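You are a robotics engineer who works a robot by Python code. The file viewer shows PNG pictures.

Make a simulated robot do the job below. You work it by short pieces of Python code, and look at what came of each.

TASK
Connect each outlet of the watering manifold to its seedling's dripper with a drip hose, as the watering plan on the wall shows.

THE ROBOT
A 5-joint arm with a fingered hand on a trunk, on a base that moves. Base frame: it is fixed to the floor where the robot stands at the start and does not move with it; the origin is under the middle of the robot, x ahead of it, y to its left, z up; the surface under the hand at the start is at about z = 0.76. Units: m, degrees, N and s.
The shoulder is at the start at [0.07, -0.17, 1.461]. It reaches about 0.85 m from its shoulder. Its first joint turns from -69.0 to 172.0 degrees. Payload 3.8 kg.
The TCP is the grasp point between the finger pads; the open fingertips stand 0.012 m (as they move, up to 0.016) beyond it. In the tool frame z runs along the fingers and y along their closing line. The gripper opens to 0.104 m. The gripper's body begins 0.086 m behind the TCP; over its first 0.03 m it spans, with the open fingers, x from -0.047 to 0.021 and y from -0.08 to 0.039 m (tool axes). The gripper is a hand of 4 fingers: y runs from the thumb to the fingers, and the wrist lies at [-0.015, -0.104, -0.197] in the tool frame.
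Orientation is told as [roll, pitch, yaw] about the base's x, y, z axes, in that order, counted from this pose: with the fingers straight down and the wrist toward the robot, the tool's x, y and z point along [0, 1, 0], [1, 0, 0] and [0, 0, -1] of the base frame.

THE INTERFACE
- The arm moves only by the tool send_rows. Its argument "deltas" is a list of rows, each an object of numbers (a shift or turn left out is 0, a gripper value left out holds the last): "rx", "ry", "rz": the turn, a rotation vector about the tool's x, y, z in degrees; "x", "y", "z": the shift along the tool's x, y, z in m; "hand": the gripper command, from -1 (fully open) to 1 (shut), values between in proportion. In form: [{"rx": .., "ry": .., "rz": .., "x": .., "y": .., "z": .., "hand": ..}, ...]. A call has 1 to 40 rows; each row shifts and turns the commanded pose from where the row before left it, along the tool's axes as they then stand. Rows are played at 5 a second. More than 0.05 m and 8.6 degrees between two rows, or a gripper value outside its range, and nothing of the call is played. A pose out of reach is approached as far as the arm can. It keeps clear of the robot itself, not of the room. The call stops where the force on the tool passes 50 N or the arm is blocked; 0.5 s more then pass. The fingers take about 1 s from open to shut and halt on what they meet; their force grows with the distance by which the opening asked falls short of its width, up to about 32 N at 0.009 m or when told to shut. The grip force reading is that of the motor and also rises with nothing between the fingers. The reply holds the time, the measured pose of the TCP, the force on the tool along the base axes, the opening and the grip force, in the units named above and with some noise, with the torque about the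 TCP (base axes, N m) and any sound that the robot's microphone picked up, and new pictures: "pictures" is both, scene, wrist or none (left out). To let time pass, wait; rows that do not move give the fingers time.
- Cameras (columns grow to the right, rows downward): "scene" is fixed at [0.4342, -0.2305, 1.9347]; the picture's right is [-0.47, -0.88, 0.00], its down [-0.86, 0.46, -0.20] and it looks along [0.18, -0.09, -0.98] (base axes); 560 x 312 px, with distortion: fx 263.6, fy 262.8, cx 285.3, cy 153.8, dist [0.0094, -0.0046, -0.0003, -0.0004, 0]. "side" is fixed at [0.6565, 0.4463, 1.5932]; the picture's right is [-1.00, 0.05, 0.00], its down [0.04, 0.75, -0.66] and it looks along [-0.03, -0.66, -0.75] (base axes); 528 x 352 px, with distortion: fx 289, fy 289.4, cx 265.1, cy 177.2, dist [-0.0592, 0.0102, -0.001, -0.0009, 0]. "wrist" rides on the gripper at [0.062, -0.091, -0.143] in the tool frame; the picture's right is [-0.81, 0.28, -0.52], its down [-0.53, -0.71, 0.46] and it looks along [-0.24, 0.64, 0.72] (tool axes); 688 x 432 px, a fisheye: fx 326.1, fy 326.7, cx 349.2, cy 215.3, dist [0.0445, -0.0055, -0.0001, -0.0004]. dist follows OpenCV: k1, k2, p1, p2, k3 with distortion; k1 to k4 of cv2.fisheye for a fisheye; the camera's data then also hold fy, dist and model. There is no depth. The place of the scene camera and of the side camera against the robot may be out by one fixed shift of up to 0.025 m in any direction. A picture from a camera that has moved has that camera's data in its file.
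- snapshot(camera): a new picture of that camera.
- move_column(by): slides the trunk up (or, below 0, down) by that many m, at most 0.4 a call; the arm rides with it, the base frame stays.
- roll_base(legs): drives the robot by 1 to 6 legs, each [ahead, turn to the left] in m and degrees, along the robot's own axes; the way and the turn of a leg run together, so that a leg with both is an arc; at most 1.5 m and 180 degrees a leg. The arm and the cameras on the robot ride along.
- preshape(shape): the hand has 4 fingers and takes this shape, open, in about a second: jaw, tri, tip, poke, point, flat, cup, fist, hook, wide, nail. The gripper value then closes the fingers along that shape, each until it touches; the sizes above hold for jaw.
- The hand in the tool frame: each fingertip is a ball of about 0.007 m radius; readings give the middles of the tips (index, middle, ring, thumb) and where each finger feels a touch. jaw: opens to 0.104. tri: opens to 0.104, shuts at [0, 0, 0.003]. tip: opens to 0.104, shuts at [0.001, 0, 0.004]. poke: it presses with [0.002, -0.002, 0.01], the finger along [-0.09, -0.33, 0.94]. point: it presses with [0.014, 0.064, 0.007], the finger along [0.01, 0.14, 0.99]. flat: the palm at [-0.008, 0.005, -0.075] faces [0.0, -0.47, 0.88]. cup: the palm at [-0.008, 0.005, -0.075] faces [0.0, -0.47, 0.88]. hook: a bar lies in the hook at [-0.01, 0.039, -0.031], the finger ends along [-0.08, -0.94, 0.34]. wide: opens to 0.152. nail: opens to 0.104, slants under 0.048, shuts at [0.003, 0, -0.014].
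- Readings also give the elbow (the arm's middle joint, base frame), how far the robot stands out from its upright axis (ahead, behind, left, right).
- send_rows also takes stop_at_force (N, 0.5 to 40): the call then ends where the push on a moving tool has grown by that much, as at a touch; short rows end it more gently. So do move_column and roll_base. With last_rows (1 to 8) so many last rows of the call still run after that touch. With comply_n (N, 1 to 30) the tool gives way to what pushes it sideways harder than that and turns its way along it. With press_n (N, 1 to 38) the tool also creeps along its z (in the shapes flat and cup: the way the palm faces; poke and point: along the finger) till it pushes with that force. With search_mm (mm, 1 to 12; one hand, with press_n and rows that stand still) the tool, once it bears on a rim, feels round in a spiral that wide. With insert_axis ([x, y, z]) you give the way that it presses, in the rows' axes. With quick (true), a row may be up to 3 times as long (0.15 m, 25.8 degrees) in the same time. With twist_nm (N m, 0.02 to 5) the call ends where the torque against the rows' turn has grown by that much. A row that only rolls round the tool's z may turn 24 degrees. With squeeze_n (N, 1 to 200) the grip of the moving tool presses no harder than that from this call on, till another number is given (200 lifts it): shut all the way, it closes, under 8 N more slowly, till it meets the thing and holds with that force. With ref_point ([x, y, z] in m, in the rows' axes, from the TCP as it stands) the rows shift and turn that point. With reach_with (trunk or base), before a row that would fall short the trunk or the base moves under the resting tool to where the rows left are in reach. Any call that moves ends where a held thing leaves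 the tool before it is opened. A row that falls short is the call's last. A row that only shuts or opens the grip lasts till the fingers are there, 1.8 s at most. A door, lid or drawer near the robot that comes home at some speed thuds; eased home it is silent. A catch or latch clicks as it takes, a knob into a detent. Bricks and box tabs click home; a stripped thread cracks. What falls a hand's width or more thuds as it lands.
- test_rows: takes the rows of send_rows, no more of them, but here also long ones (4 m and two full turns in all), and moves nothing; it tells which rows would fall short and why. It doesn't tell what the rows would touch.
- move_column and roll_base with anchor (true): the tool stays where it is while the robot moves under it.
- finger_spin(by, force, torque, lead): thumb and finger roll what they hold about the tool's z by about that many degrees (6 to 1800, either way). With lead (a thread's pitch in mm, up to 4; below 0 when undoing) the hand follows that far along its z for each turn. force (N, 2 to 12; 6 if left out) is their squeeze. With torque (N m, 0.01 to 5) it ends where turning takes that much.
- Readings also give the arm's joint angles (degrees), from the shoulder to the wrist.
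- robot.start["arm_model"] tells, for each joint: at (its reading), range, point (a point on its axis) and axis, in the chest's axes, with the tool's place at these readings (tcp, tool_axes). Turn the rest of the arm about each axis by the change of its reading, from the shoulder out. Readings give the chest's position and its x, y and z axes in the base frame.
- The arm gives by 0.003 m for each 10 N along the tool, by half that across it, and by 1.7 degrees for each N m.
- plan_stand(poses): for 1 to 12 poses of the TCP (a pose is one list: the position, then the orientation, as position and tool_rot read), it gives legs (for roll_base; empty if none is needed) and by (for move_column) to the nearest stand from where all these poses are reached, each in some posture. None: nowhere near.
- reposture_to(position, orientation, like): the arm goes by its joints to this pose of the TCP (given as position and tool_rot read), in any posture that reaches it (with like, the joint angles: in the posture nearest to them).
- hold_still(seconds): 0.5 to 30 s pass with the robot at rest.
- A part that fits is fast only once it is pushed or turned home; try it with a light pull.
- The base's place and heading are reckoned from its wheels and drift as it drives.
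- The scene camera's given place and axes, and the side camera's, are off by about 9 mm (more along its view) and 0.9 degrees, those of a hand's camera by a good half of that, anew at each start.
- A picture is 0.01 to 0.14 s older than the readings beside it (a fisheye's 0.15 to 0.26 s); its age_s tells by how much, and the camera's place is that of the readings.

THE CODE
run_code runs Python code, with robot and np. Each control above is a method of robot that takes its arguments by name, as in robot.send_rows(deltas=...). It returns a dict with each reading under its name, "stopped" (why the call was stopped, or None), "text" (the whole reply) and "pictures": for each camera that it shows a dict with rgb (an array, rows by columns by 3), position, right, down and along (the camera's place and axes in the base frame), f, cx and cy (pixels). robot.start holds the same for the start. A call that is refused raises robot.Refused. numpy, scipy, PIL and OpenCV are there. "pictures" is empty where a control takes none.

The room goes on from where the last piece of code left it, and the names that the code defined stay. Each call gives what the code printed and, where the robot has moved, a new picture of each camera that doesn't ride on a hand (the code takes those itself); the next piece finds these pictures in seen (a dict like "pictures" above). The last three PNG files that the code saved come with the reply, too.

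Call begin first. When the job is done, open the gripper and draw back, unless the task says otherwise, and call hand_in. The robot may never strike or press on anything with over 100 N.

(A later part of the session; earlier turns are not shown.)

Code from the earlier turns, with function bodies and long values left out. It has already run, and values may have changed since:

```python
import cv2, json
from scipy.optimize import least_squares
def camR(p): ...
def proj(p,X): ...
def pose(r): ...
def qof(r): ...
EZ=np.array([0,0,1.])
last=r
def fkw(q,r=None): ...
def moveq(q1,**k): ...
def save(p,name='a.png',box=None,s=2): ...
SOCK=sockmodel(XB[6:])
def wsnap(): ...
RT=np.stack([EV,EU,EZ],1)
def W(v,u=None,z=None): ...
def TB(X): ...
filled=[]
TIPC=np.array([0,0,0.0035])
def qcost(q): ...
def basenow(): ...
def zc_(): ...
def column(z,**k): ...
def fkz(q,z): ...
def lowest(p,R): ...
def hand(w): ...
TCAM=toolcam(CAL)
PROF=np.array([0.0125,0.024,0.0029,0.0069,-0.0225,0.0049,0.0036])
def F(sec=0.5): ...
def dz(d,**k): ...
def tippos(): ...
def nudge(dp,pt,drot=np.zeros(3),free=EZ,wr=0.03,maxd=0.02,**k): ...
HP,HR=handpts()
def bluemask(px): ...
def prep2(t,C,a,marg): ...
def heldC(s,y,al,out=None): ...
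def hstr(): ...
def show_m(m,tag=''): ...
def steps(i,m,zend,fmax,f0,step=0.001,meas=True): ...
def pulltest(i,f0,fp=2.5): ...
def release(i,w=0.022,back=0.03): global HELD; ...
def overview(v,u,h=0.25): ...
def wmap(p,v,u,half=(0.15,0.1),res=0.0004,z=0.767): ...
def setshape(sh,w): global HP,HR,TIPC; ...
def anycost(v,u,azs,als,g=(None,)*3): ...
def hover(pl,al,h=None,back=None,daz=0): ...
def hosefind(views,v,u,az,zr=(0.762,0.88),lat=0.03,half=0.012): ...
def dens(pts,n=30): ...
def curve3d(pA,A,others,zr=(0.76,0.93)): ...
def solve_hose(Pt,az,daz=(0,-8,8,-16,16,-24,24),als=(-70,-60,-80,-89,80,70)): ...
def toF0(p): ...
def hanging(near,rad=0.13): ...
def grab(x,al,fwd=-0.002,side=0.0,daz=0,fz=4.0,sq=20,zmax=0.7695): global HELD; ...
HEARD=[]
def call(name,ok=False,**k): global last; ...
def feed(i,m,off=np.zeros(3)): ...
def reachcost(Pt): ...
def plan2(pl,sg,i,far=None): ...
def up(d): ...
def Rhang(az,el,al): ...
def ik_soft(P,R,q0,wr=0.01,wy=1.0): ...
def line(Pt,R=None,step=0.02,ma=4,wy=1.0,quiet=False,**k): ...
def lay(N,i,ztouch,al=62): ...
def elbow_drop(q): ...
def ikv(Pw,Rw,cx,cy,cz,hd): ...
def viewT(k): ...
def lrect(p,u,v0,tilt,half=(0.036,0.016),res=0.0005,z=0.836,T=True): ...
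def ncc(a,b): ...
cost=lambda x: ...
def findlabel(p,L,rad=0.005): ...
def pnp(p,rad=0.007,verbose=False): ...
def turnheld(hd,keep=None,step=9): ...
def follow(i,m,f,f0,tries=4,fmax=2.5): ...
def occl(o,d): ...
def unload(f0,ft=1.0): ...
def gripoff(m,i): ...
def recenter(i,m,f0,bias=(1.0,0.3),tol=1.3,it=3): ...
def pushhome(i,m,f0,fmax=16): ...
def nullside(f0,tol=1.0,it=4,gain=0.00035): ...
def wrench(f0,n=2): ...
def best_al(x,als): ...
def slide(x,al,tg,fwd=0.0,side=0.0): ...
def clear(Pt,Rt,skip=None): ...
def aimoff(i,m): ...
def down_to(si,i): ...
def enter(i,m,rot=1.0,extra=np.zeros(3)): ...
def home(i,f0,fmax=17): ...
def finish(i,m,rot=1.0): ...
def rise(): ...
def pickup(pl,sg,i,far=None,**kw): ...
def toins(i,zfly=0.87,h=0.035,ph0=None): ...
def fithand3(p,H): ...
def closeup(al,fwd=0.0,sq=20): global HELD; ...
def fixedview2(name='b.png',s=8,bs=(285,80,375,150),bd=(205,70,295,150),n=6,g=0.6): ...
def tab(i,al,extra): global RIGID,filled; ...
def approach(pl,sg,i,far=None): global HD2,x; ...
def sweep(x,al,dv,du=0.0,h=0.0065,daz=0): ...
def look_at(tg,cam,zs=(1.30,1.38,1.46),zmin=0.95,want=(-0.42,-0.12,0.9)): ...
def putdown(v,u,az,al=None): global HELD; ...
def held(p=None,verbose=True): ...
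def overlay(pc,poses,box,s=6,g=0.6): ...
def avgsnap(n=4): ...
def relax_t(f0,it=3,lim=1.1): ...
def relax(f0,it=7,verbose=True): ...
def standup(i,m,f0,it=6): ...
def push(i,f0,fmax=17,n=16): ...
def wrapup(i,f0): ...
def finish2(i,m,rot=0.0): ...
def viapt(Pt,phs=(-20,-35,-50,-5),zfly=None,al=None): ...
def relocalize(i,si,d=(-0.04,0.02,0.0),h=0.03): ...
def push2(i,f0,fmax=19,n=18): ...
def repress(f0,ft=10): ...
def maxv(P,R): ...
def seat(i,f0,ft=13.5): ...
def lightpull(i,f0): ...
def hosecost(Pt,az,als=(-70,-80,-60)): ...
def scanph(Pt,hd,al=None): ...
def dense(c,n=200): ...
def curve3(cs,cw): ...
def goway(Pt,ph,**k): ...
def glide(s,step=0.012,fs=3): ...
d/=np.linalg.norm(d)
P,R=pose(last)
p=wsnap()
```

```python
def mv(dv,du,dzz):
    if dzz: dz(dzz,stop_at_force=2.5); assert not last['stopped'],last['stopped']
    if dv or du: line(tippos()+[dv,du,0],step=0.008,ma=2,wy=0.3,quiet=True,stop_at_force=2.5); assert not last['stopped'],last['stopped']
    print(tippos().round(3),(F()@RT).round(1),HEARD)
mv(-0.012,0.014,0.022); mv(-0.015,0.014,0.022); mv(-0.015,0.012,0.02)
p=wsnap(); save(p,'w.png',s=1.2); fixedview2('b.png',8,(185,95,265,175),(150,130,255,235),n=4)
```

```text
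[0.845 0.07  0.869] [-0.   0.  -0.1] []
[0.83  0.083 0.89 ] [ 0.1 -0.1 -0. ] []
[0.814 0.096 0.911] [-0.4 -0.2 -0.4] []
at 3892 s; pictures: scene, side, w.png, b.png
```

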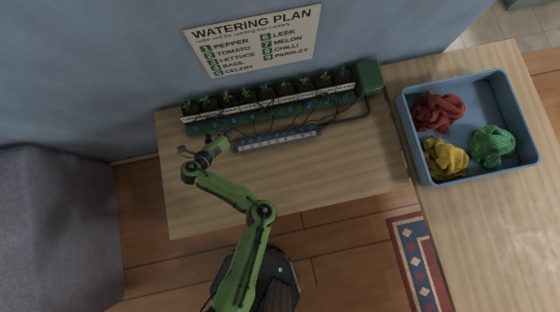

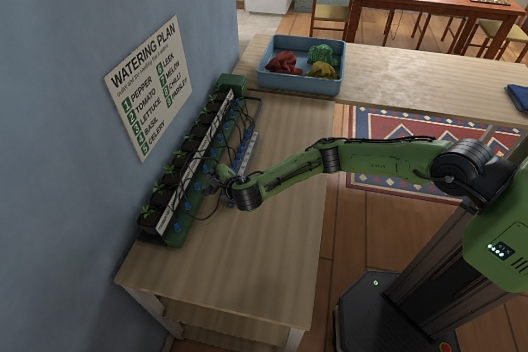

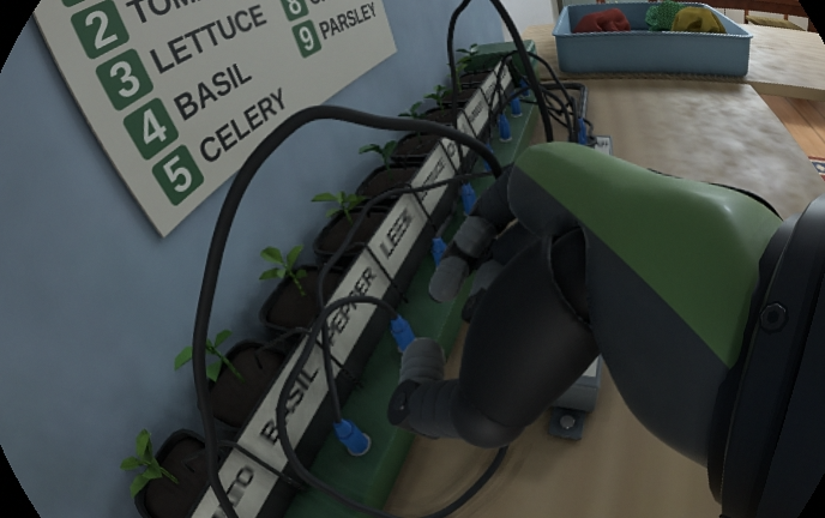

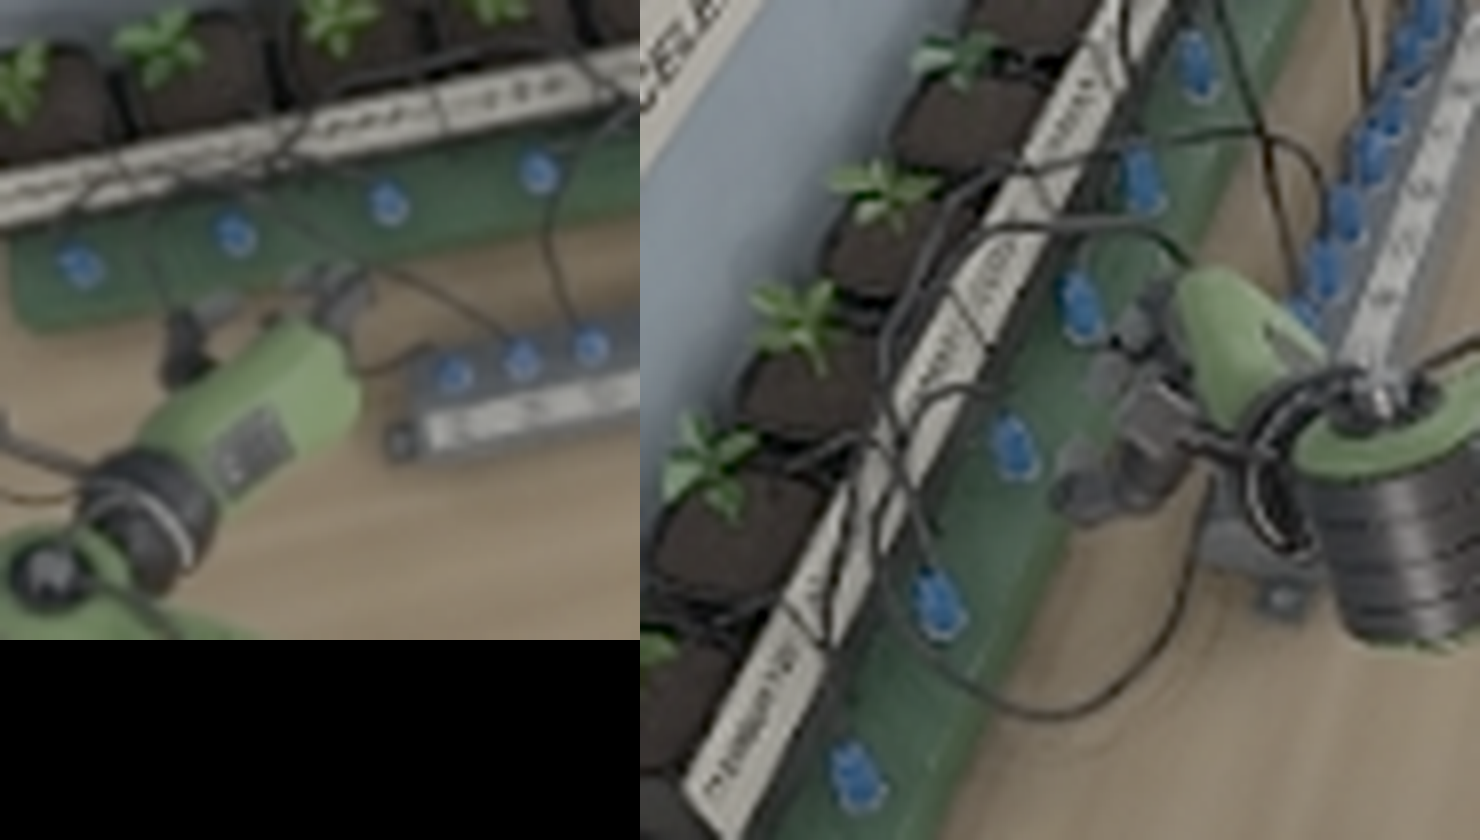

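```python
mv(-0.03,0.02,0.015); mv(-0.06,0.02,0.01); p=wsnap(); save(p,'w.png',s=1.3); print(qof(last).round(),basenow(),zc_()); print(PROF)
```

```text
[0.785 0.115 0.925] [-0.1 -0.1  0.1] []
[0.724 0.136 0.935] [ 0.1 -0.3  0.1] []
[  -9.   64.  115. -105.  153.] [ 0.0261  0.1803 50.9959] 1.1792
[ 0.0125  0.024   0.0029  0.0069 -0.0225  0.0049  0.0036]
at 3901 s; pictures: scene, side, w.png
```

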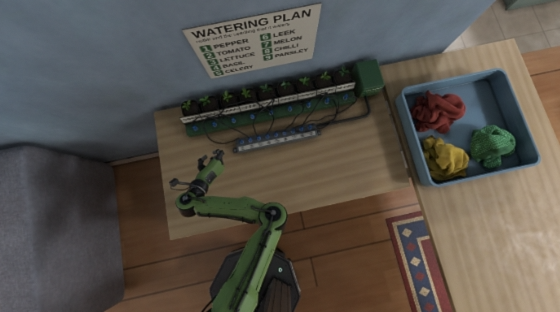

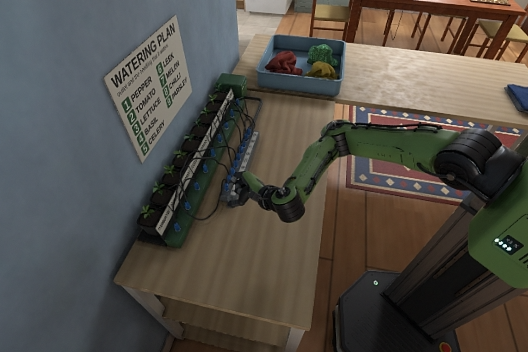

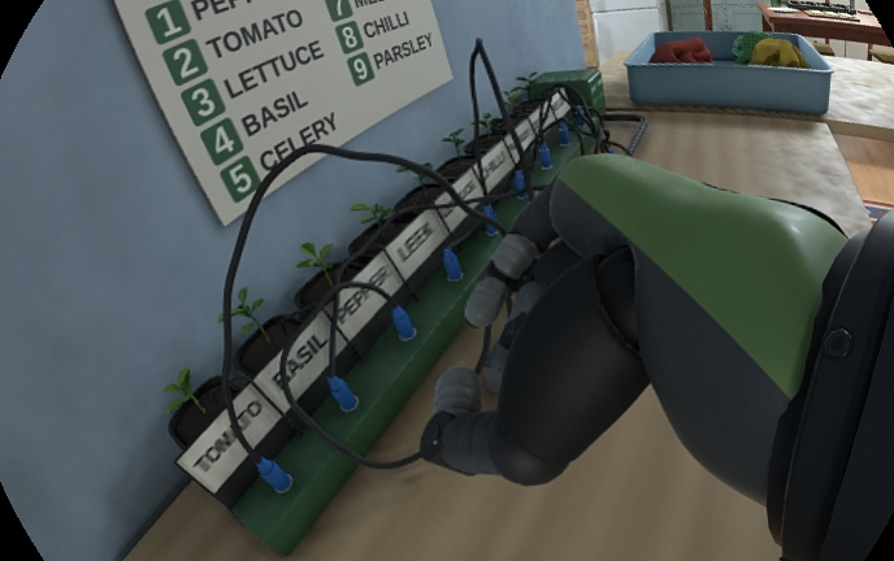

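```python
up(0.13)
def plan_view(tg,cam,zmin=0.83,vmax=0.70,want=(-0.42,-0.12,0.9),seeds=None):
    tgt=W(*tg); cp0=W(*cam); q0=qof(last); best=None
    for qs in seeds or ([-10,55,100,-80,150],[-20,60,90,-70,40],[-20,50,80,0,100],[0,40,80,-40,90]):
        def f(y):
            q=y[:5]; p,R=fkz(q,y[5]/100); cp=p+R@TCAM['position']; d=tgt-cp; d/=np.linalg.norm(d); w=camR(TCAM)@np.array(want)
            X=(p+HP@R.T-W(0,0,0))@RT
            return np.r_[(R@w-d)*3,(cp-cp0)*8,max(0,zmin-lowest(p,R))*80,max(0,(X[:,0]+HR).max()-vmax)*80,qcost(q)*0.05,(q-q0)*0.0004]
        s=least_squares(f,np.r_[qs,130],bounds=([-51,1,31,-101,-151,118],[101,75,131,101,151,146]),max_nfev=60)
        if best is None or s.cost<best[0]: best=(s.cost,s.x[:5],s.x[5]/100)
    P_,R_=fkz(best[1],best[2]); qa=qof(last); mv_=max(maxv(*fkw(qa+(best[1]-qa)*t)) for t in np.linspace(0,1,9))
    print('cost %.3f'%best[0],best[1].round(),round(best[2],3),'cam',TB(P_+R_@TCAM['position']).round(3),'low',round(lowest(P_,R_),3),'maxv',maxv(P_,R_),'path maxv',mv_); return best
vs=[plan_view((0.85,0.10,0.81),(0.62,0.14,0.93)),plan_view((0.80,-0.04,0.81),(0.62,0.0,0.90)),plan_view((0.82,-0.2,0.81),(0.62,-0.14,0.92)),plan_view((0.88,-0.36,0.81),(0.66,-0.25,0.95))]
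```

```text
cost 0.046 [-36.  66. 108. -80. 151.] 1.241 cam [0.6   0.155 0.955] low 0.83 maxv 0.7 path maxv 0.739
cost 0.111 [-49.  67.  90. -63. 147.] 1.31 cam [0.607 0.029 0.943] low 0.83 maxv 0.7 path maxv 0.743
cost 0.075 [-42.  58.  55. -28. 151.] 1.361 cam [ 0.628 -0.124  0.959] low 0.83 maxv 0.7 path maxv 0.772
cost 0.078 [-37.  58.  31. -16. 151.] 1.336 cam [ 0.64  -0.225  0.966] low 0.845 maxv 0.7 path maxv 0.796
at 3903 s; pictures: scene, side
```

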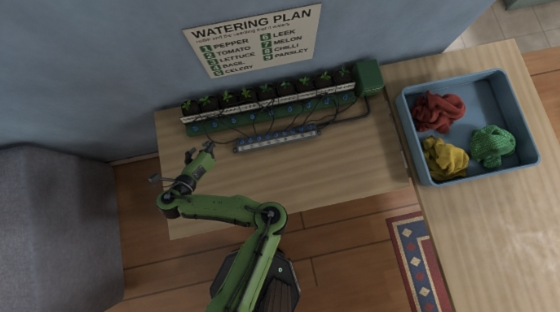

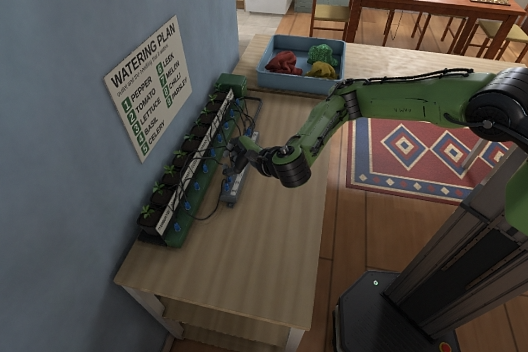

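```python
def goview(b):
    qa=qof(last); lo=min(lowest(*fkw(qa+(b[1]-qa)*t)) for t in np.linspace(0,1,9))
    if lo<0.86: column(zc_()+0.86-lo)
    moveq(b[1]); column(b[2],stop_at_force=4); F(); p=avgsnap(4); print(tippos().round(3),'cam',TB(p['position']).round(3),F().round(1)); return p
def tiles(p,ids,s=5,h=26):
    out=[]
    for i in ids:
        c=proj(p,SOCK[i]+[0,0,0.014]); x0,y0=int(c[0])-h,int(c[1])-h
        if not(0<=x0<688-2*h and 0<=y0<432-2*h): continue
        im=overlay(p,[(SOCK[i]+[0,0,0.0125],-EZ)],(x0,y0,x0+2*h,y0+2*h),s); im=np.ascontiguousarray(im); cv2.putText(im,str(i),(4,20),0,0.7,(255,255,255),2); out.append(im)
    while len(out)%5: out.append(np.zeros_like(out[0]))
    return np.vstack([np.hstack(out[k:k+5]) for k in range(0,len(out),5)])
p1=goview(vs[0]); save(p1,'w.png',s=1.6)
p2=goview(plan_view((0.80,-0.04,0.81),(0.61,0.0,0.93))); save(p2,'w2.png',s=1.6)
save(np.vstack([tiles(pnp(p1)[0],[9,10,11,12,0],s=5),tiles(pnp(p2)[0],[0,1,2,3,4],s=5)]),'a.png',s=1)
```

```text
[0.671 0.072 0.839] cam [0.599 0.155 0.956] [-0.1  0.1  0.2]
cost 0.038 [-46.  63.  85. -53. 149.] 1.334 cam [0.611 0.016 0.956] low 0.83 maxv 0.7 path maxv 0.706
[ 0.669 -0.08   0.839] cam [0.614 0.014 0.956] [ 0.1 -0.1  0.3]
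at 3919 s; pictures: scene, side, w.png, w2.png, a.png
```

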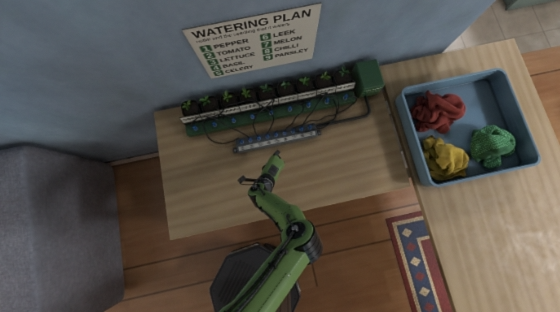

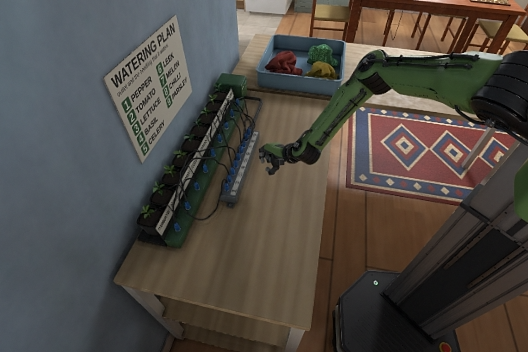

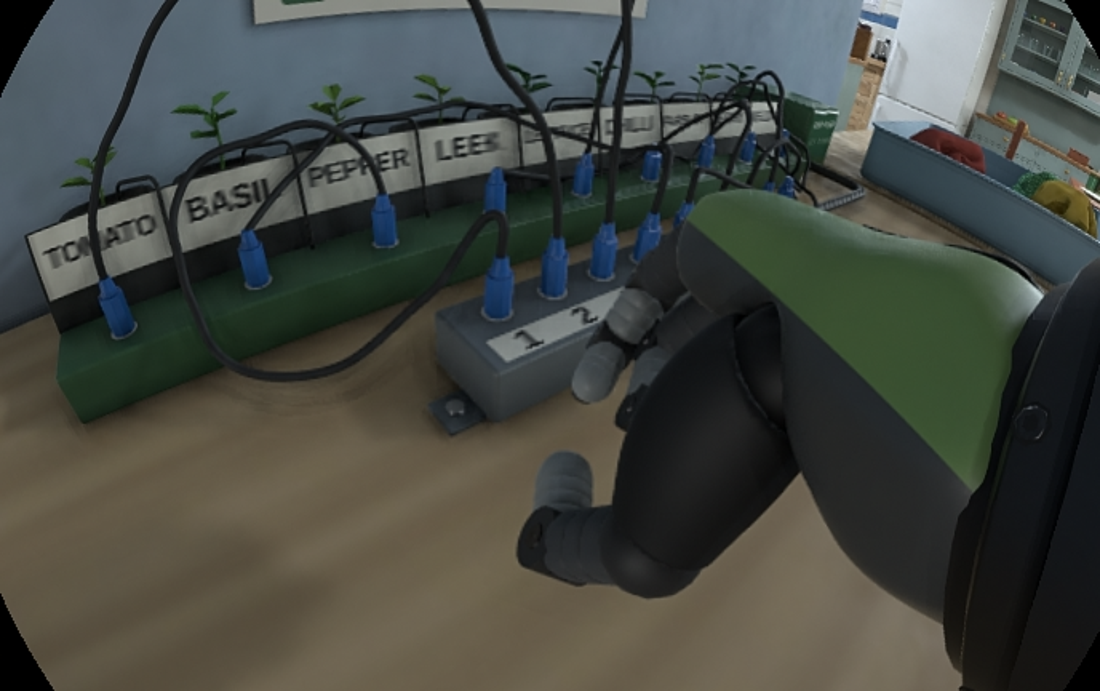

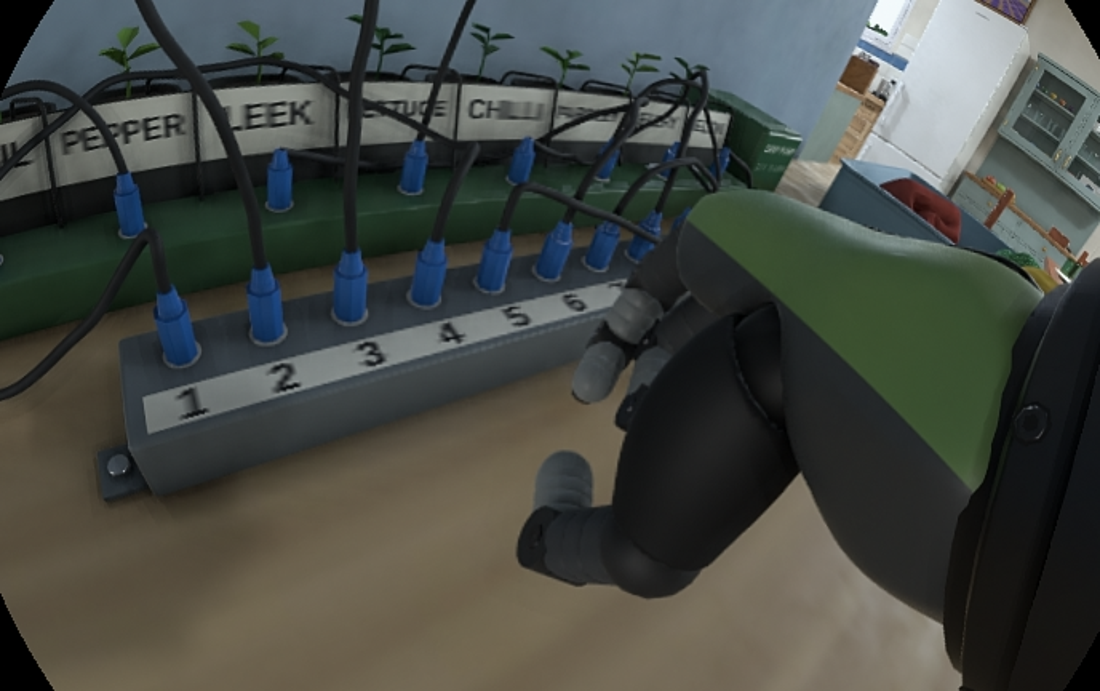

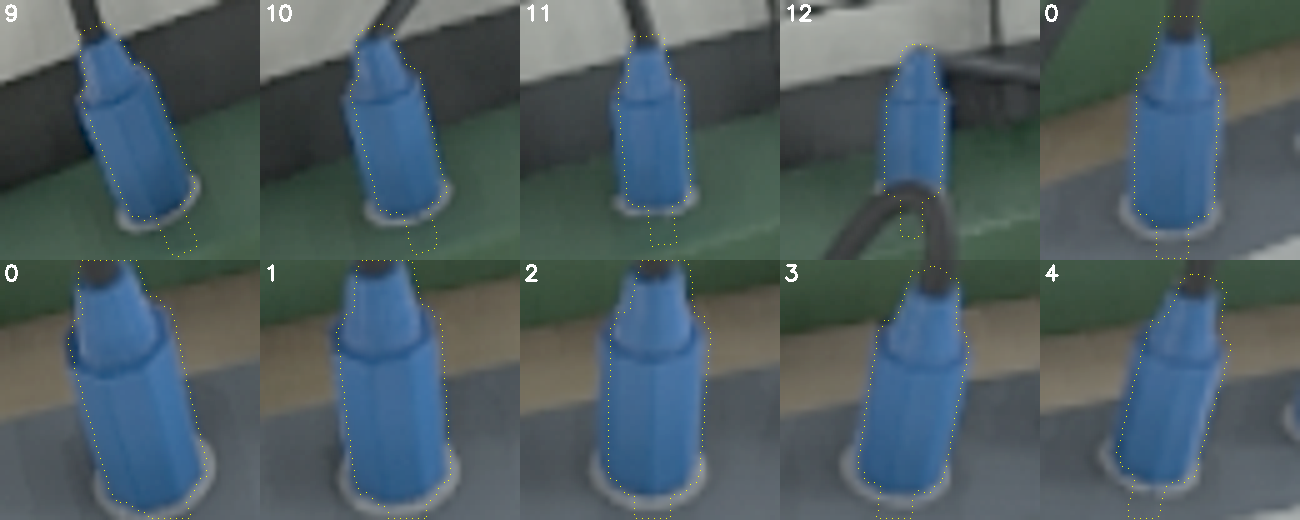

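```python
p3=goview(plan_view((0.82,-0.2,0.81),(0.62,-0.14,0.94))); save(p3,'w.png',s=1.6)
up(0.06); call('roll_base',legs=[[0,-12.0]]); print(basenow(),tippos().round(3))
p4=goview(plan_view((0.88,-0.38,0.81),(0.63,-0.33,0.96))); save(p4,'w2.png',s=1.6)
save(np.vstack([tiles(pnp(p3)[0],[5,6,7,8,12,13,14],s=5),tiles(pnp(p4)[0],[7,8,15,16,17],s=5)]),'a.png',s=1)
```

```text
cost 0.031 [-37.  55.  48. -20. 150.] 1.377 cam [ 0.627 -0.134  0.966] low 0.83 maxv 0.7 path maxv 0.714
[ 0.673 -0.22   0.839] cam [ 0.628 -0.137  0.968] [-0.3 -0.1  0.1]
[ 0.023   0.1835 38.7959] [ 0.573 -0.348  0.898]
cost 0.051 [-35.  67.  31.   6. 151.] 1.258 cam [ 0.611 -0.309  0.971] low 0.839 maxv 0.7 path maxv 0.7
[ 0.676 -0.39   0.847] cam [ 0.61  -0.309  0.97 ] [0.2 0.  0.4]
at 3944 s; pictures: scene, side, w.png, w2.png, a.png
```

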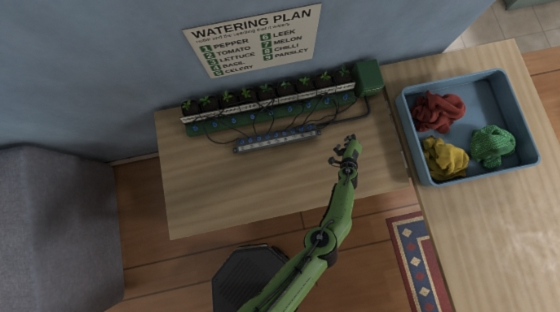

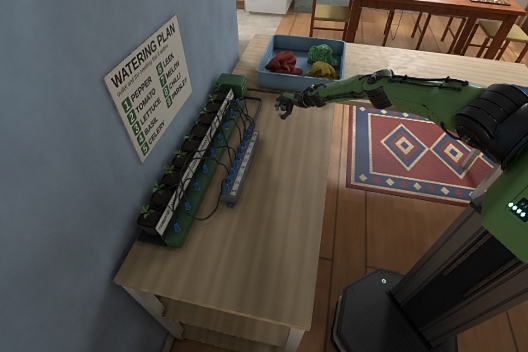

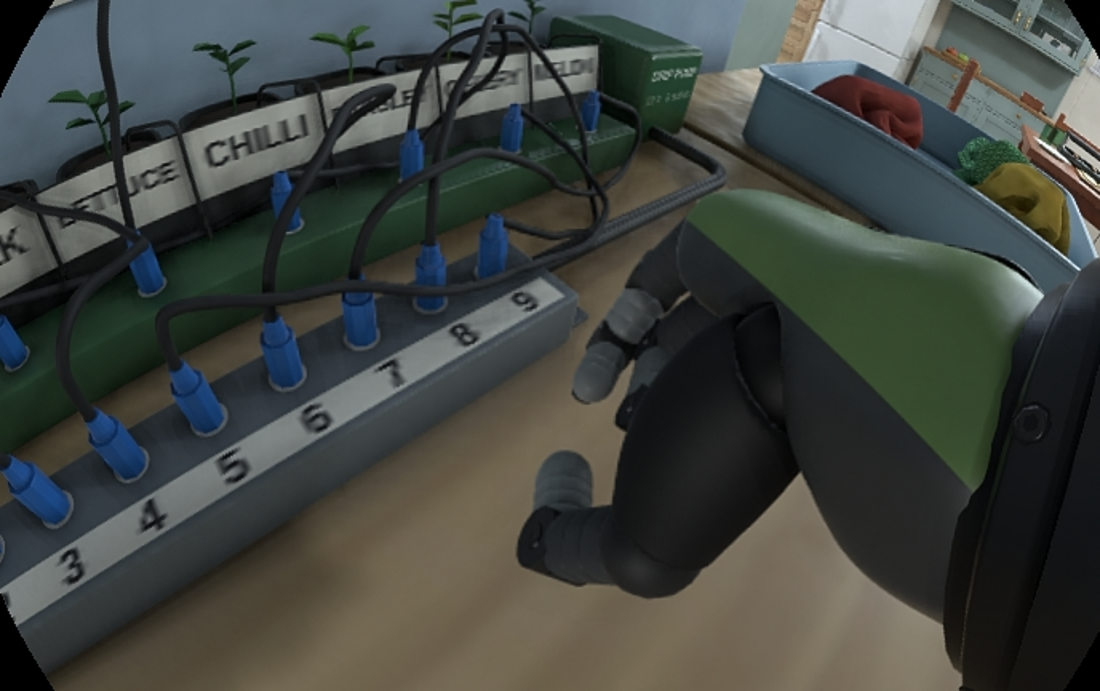

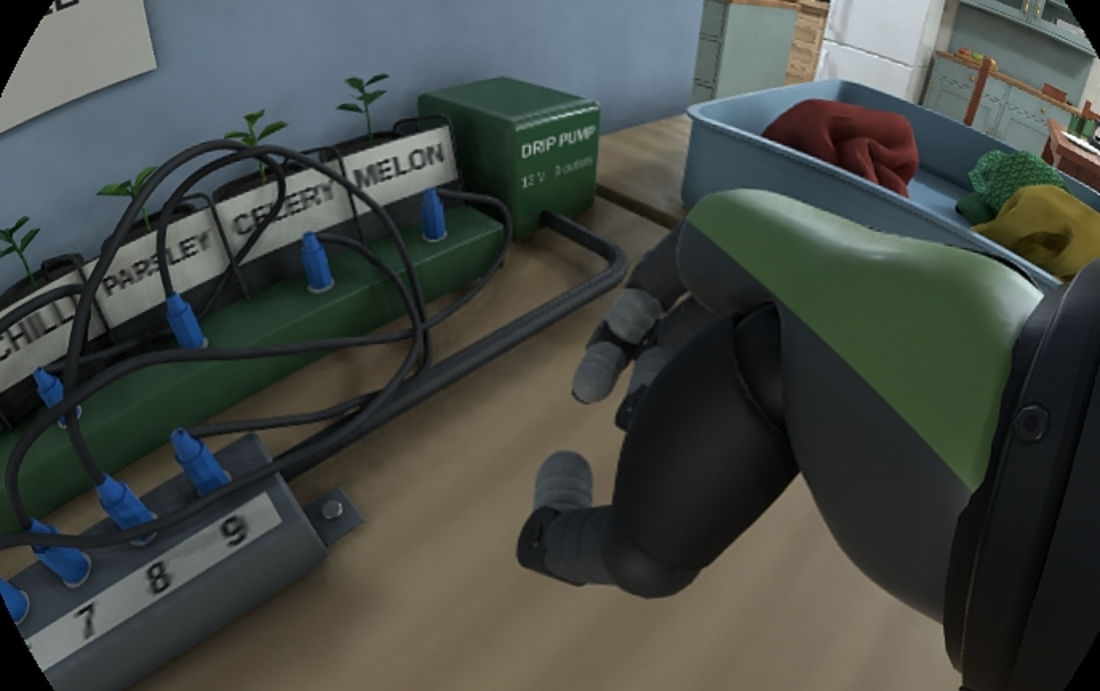

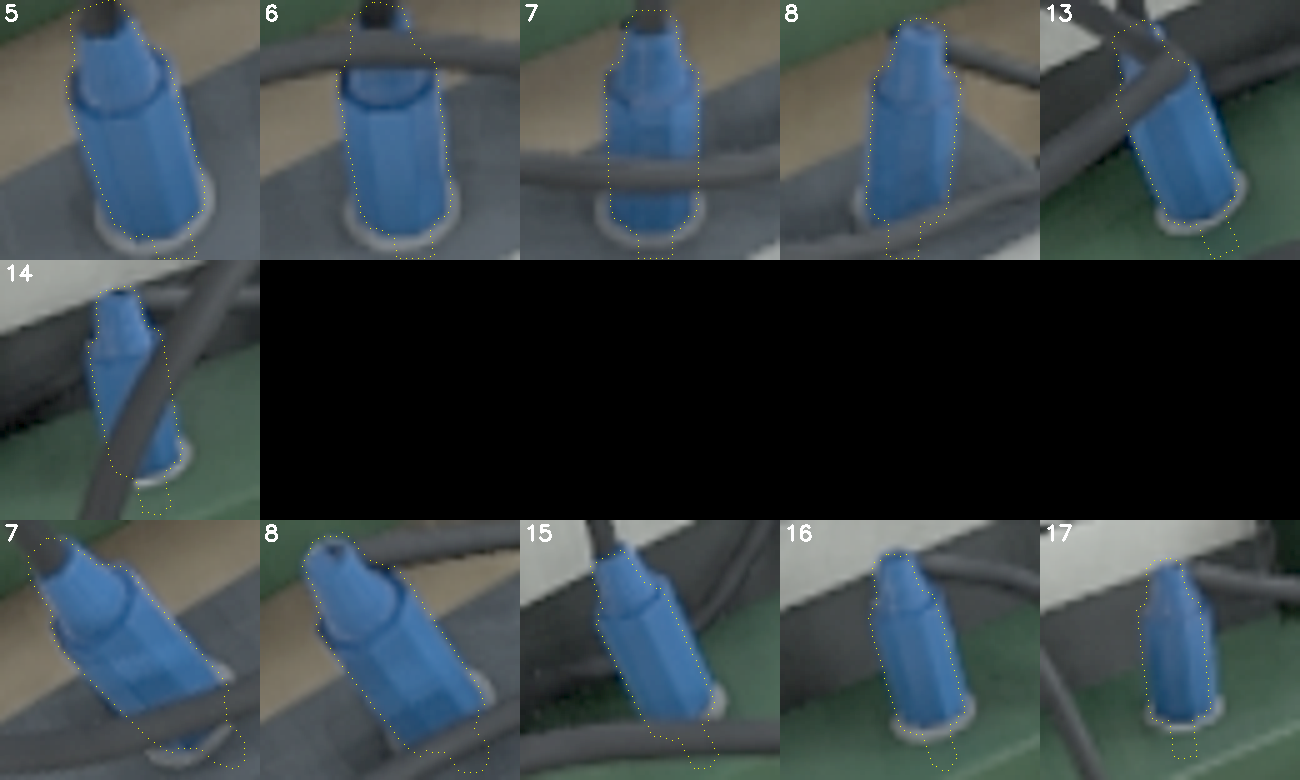

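```python
HEARD.clear(); column(1.44); call('send_rows',deltas=[{'hand':-1.0},{},{},{}])
qb=np.array([-25,50,95,-30,120.]); qa=qof(last)
for t in np.linspace(0,1,5):
    P_,R_=fkw(qa+(qb-qa)*t); print(TB(P_).round(2),maxv(P_,R_),round(lowest(P_,R_),2))
moveq(qb); call('hold_still',seconds=5); print(tippos().round(3),last['width'],last['contact_force'],HEARD)
fixedview2('b.png',4,(170,0,400,180),(100,10,300,260),n=6); save(wsnap(),'w.png',s=1.2)
```

```text
[ 0.68 -0.39  1.01] 0.7 1.02
[ 0.69 -0.28  0.95] 0.715 0.96
[ 0.69 -0.15  0.92] 0.719 0.93
[ 0.67 -0.03  0.93] 0.712 0.93
[0.65 0.09 0.96] 0.693 0.96
[0.647 0.085 0.97 ] 0.0929 [0.4, 0.1, 0.2] []
at 3969 s; pictures: scene, side, b.png, w.png
```

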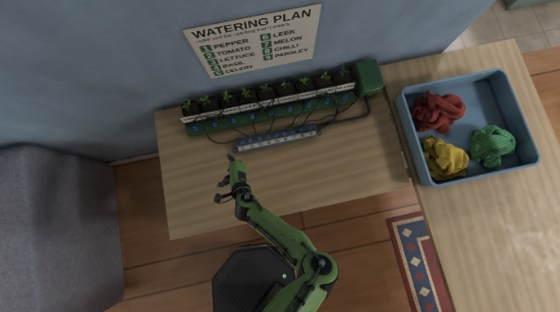

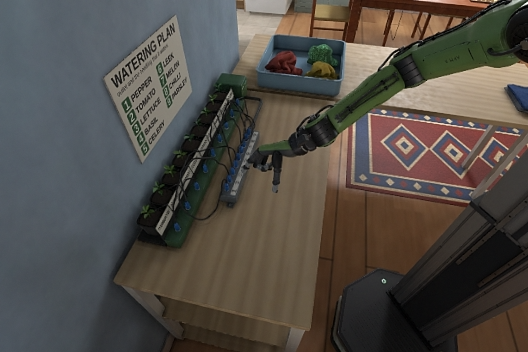

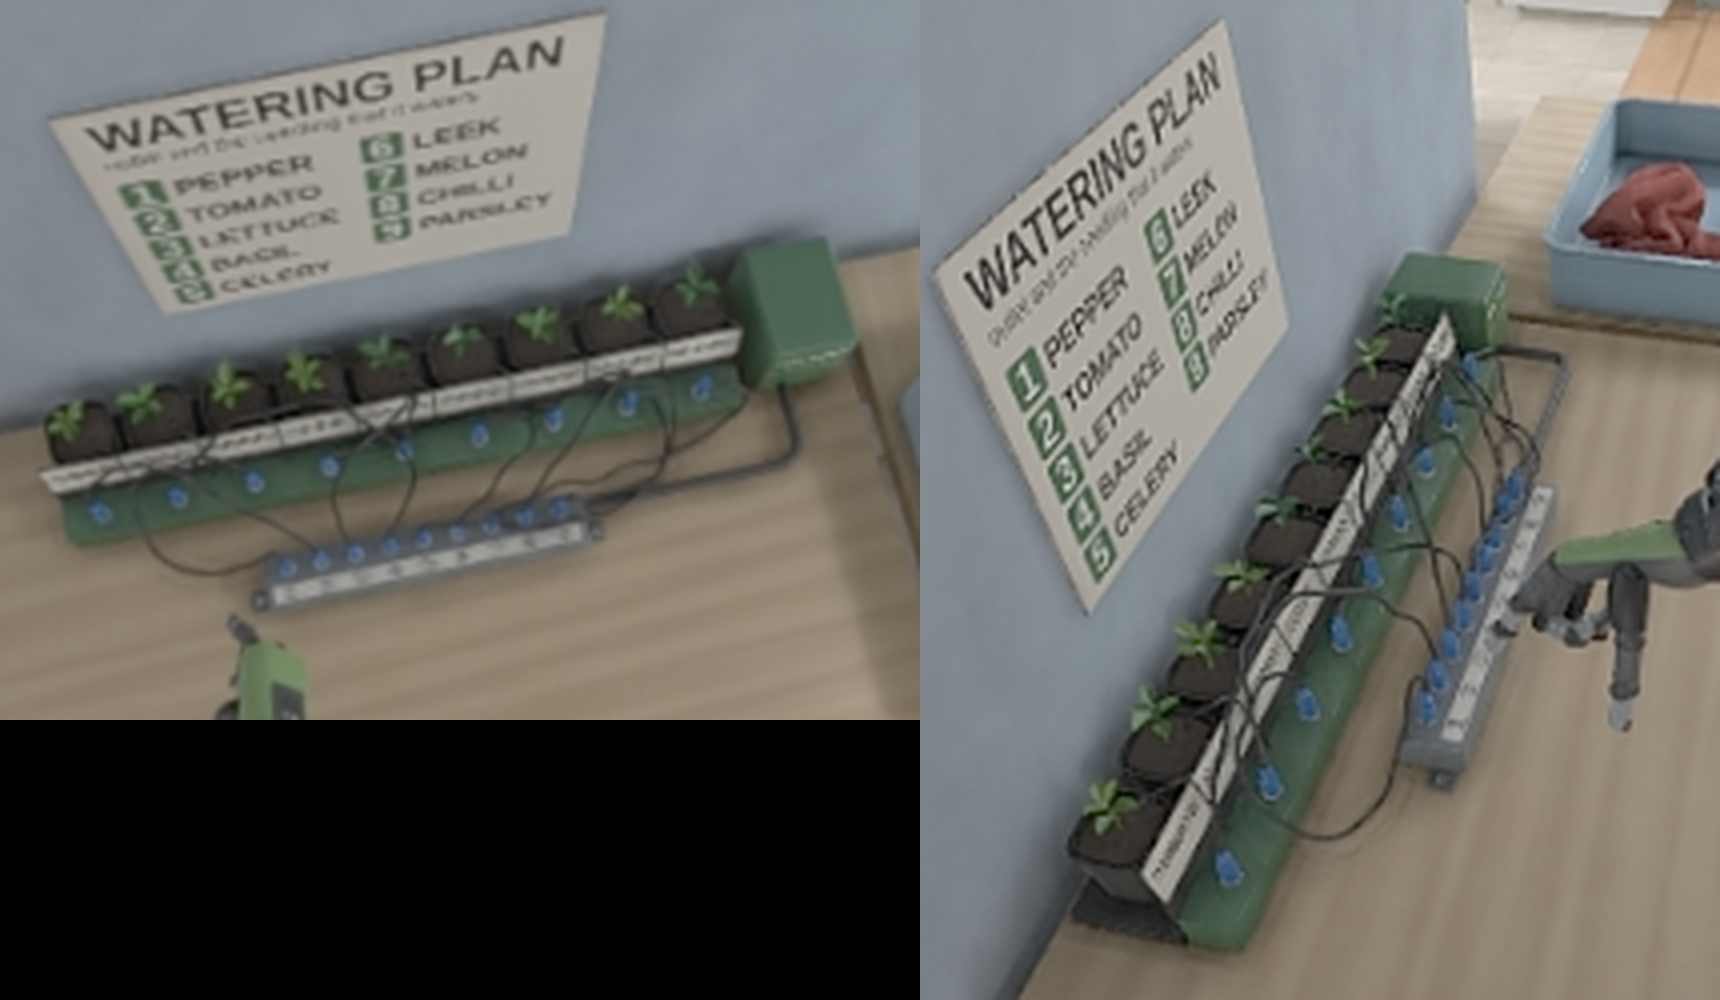

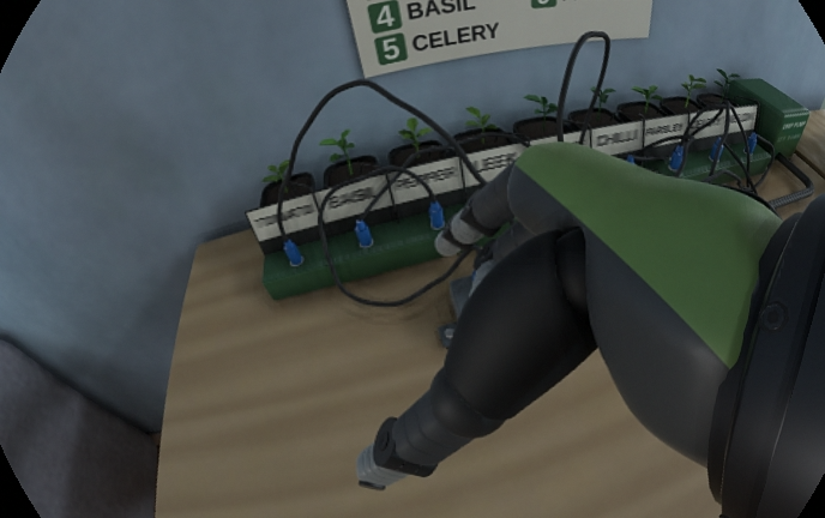

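```python
column(1.48); call('roll_base',legs=[[0,-35.0]]); call('hold_still',seconds=3); print(tippos().round(3),basenow(),last['width'],last['contact_force'],last['stopped'],HEARD)
```

```text
[ 0.478 -0.255  1.012] [0.0238 0.1841 4.2959] 0.0929 [-0.1, -0.1, 0.8] None []
at 3979 s; pictures: scene, side
```

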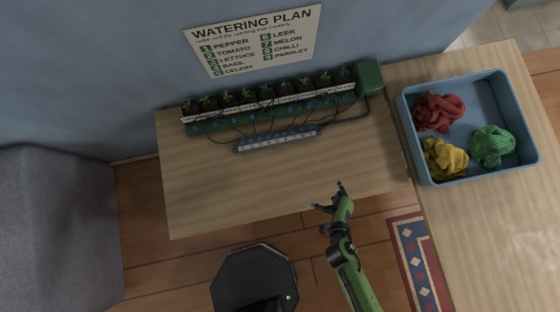

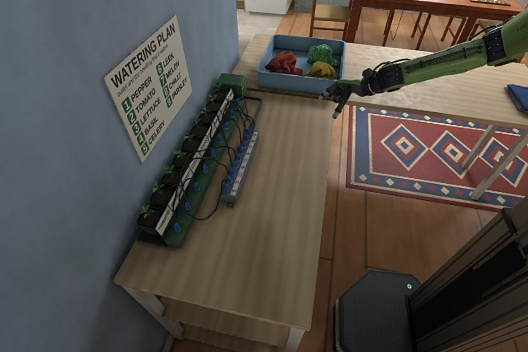

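Request:
hand_in()

```text
Handed in.
```

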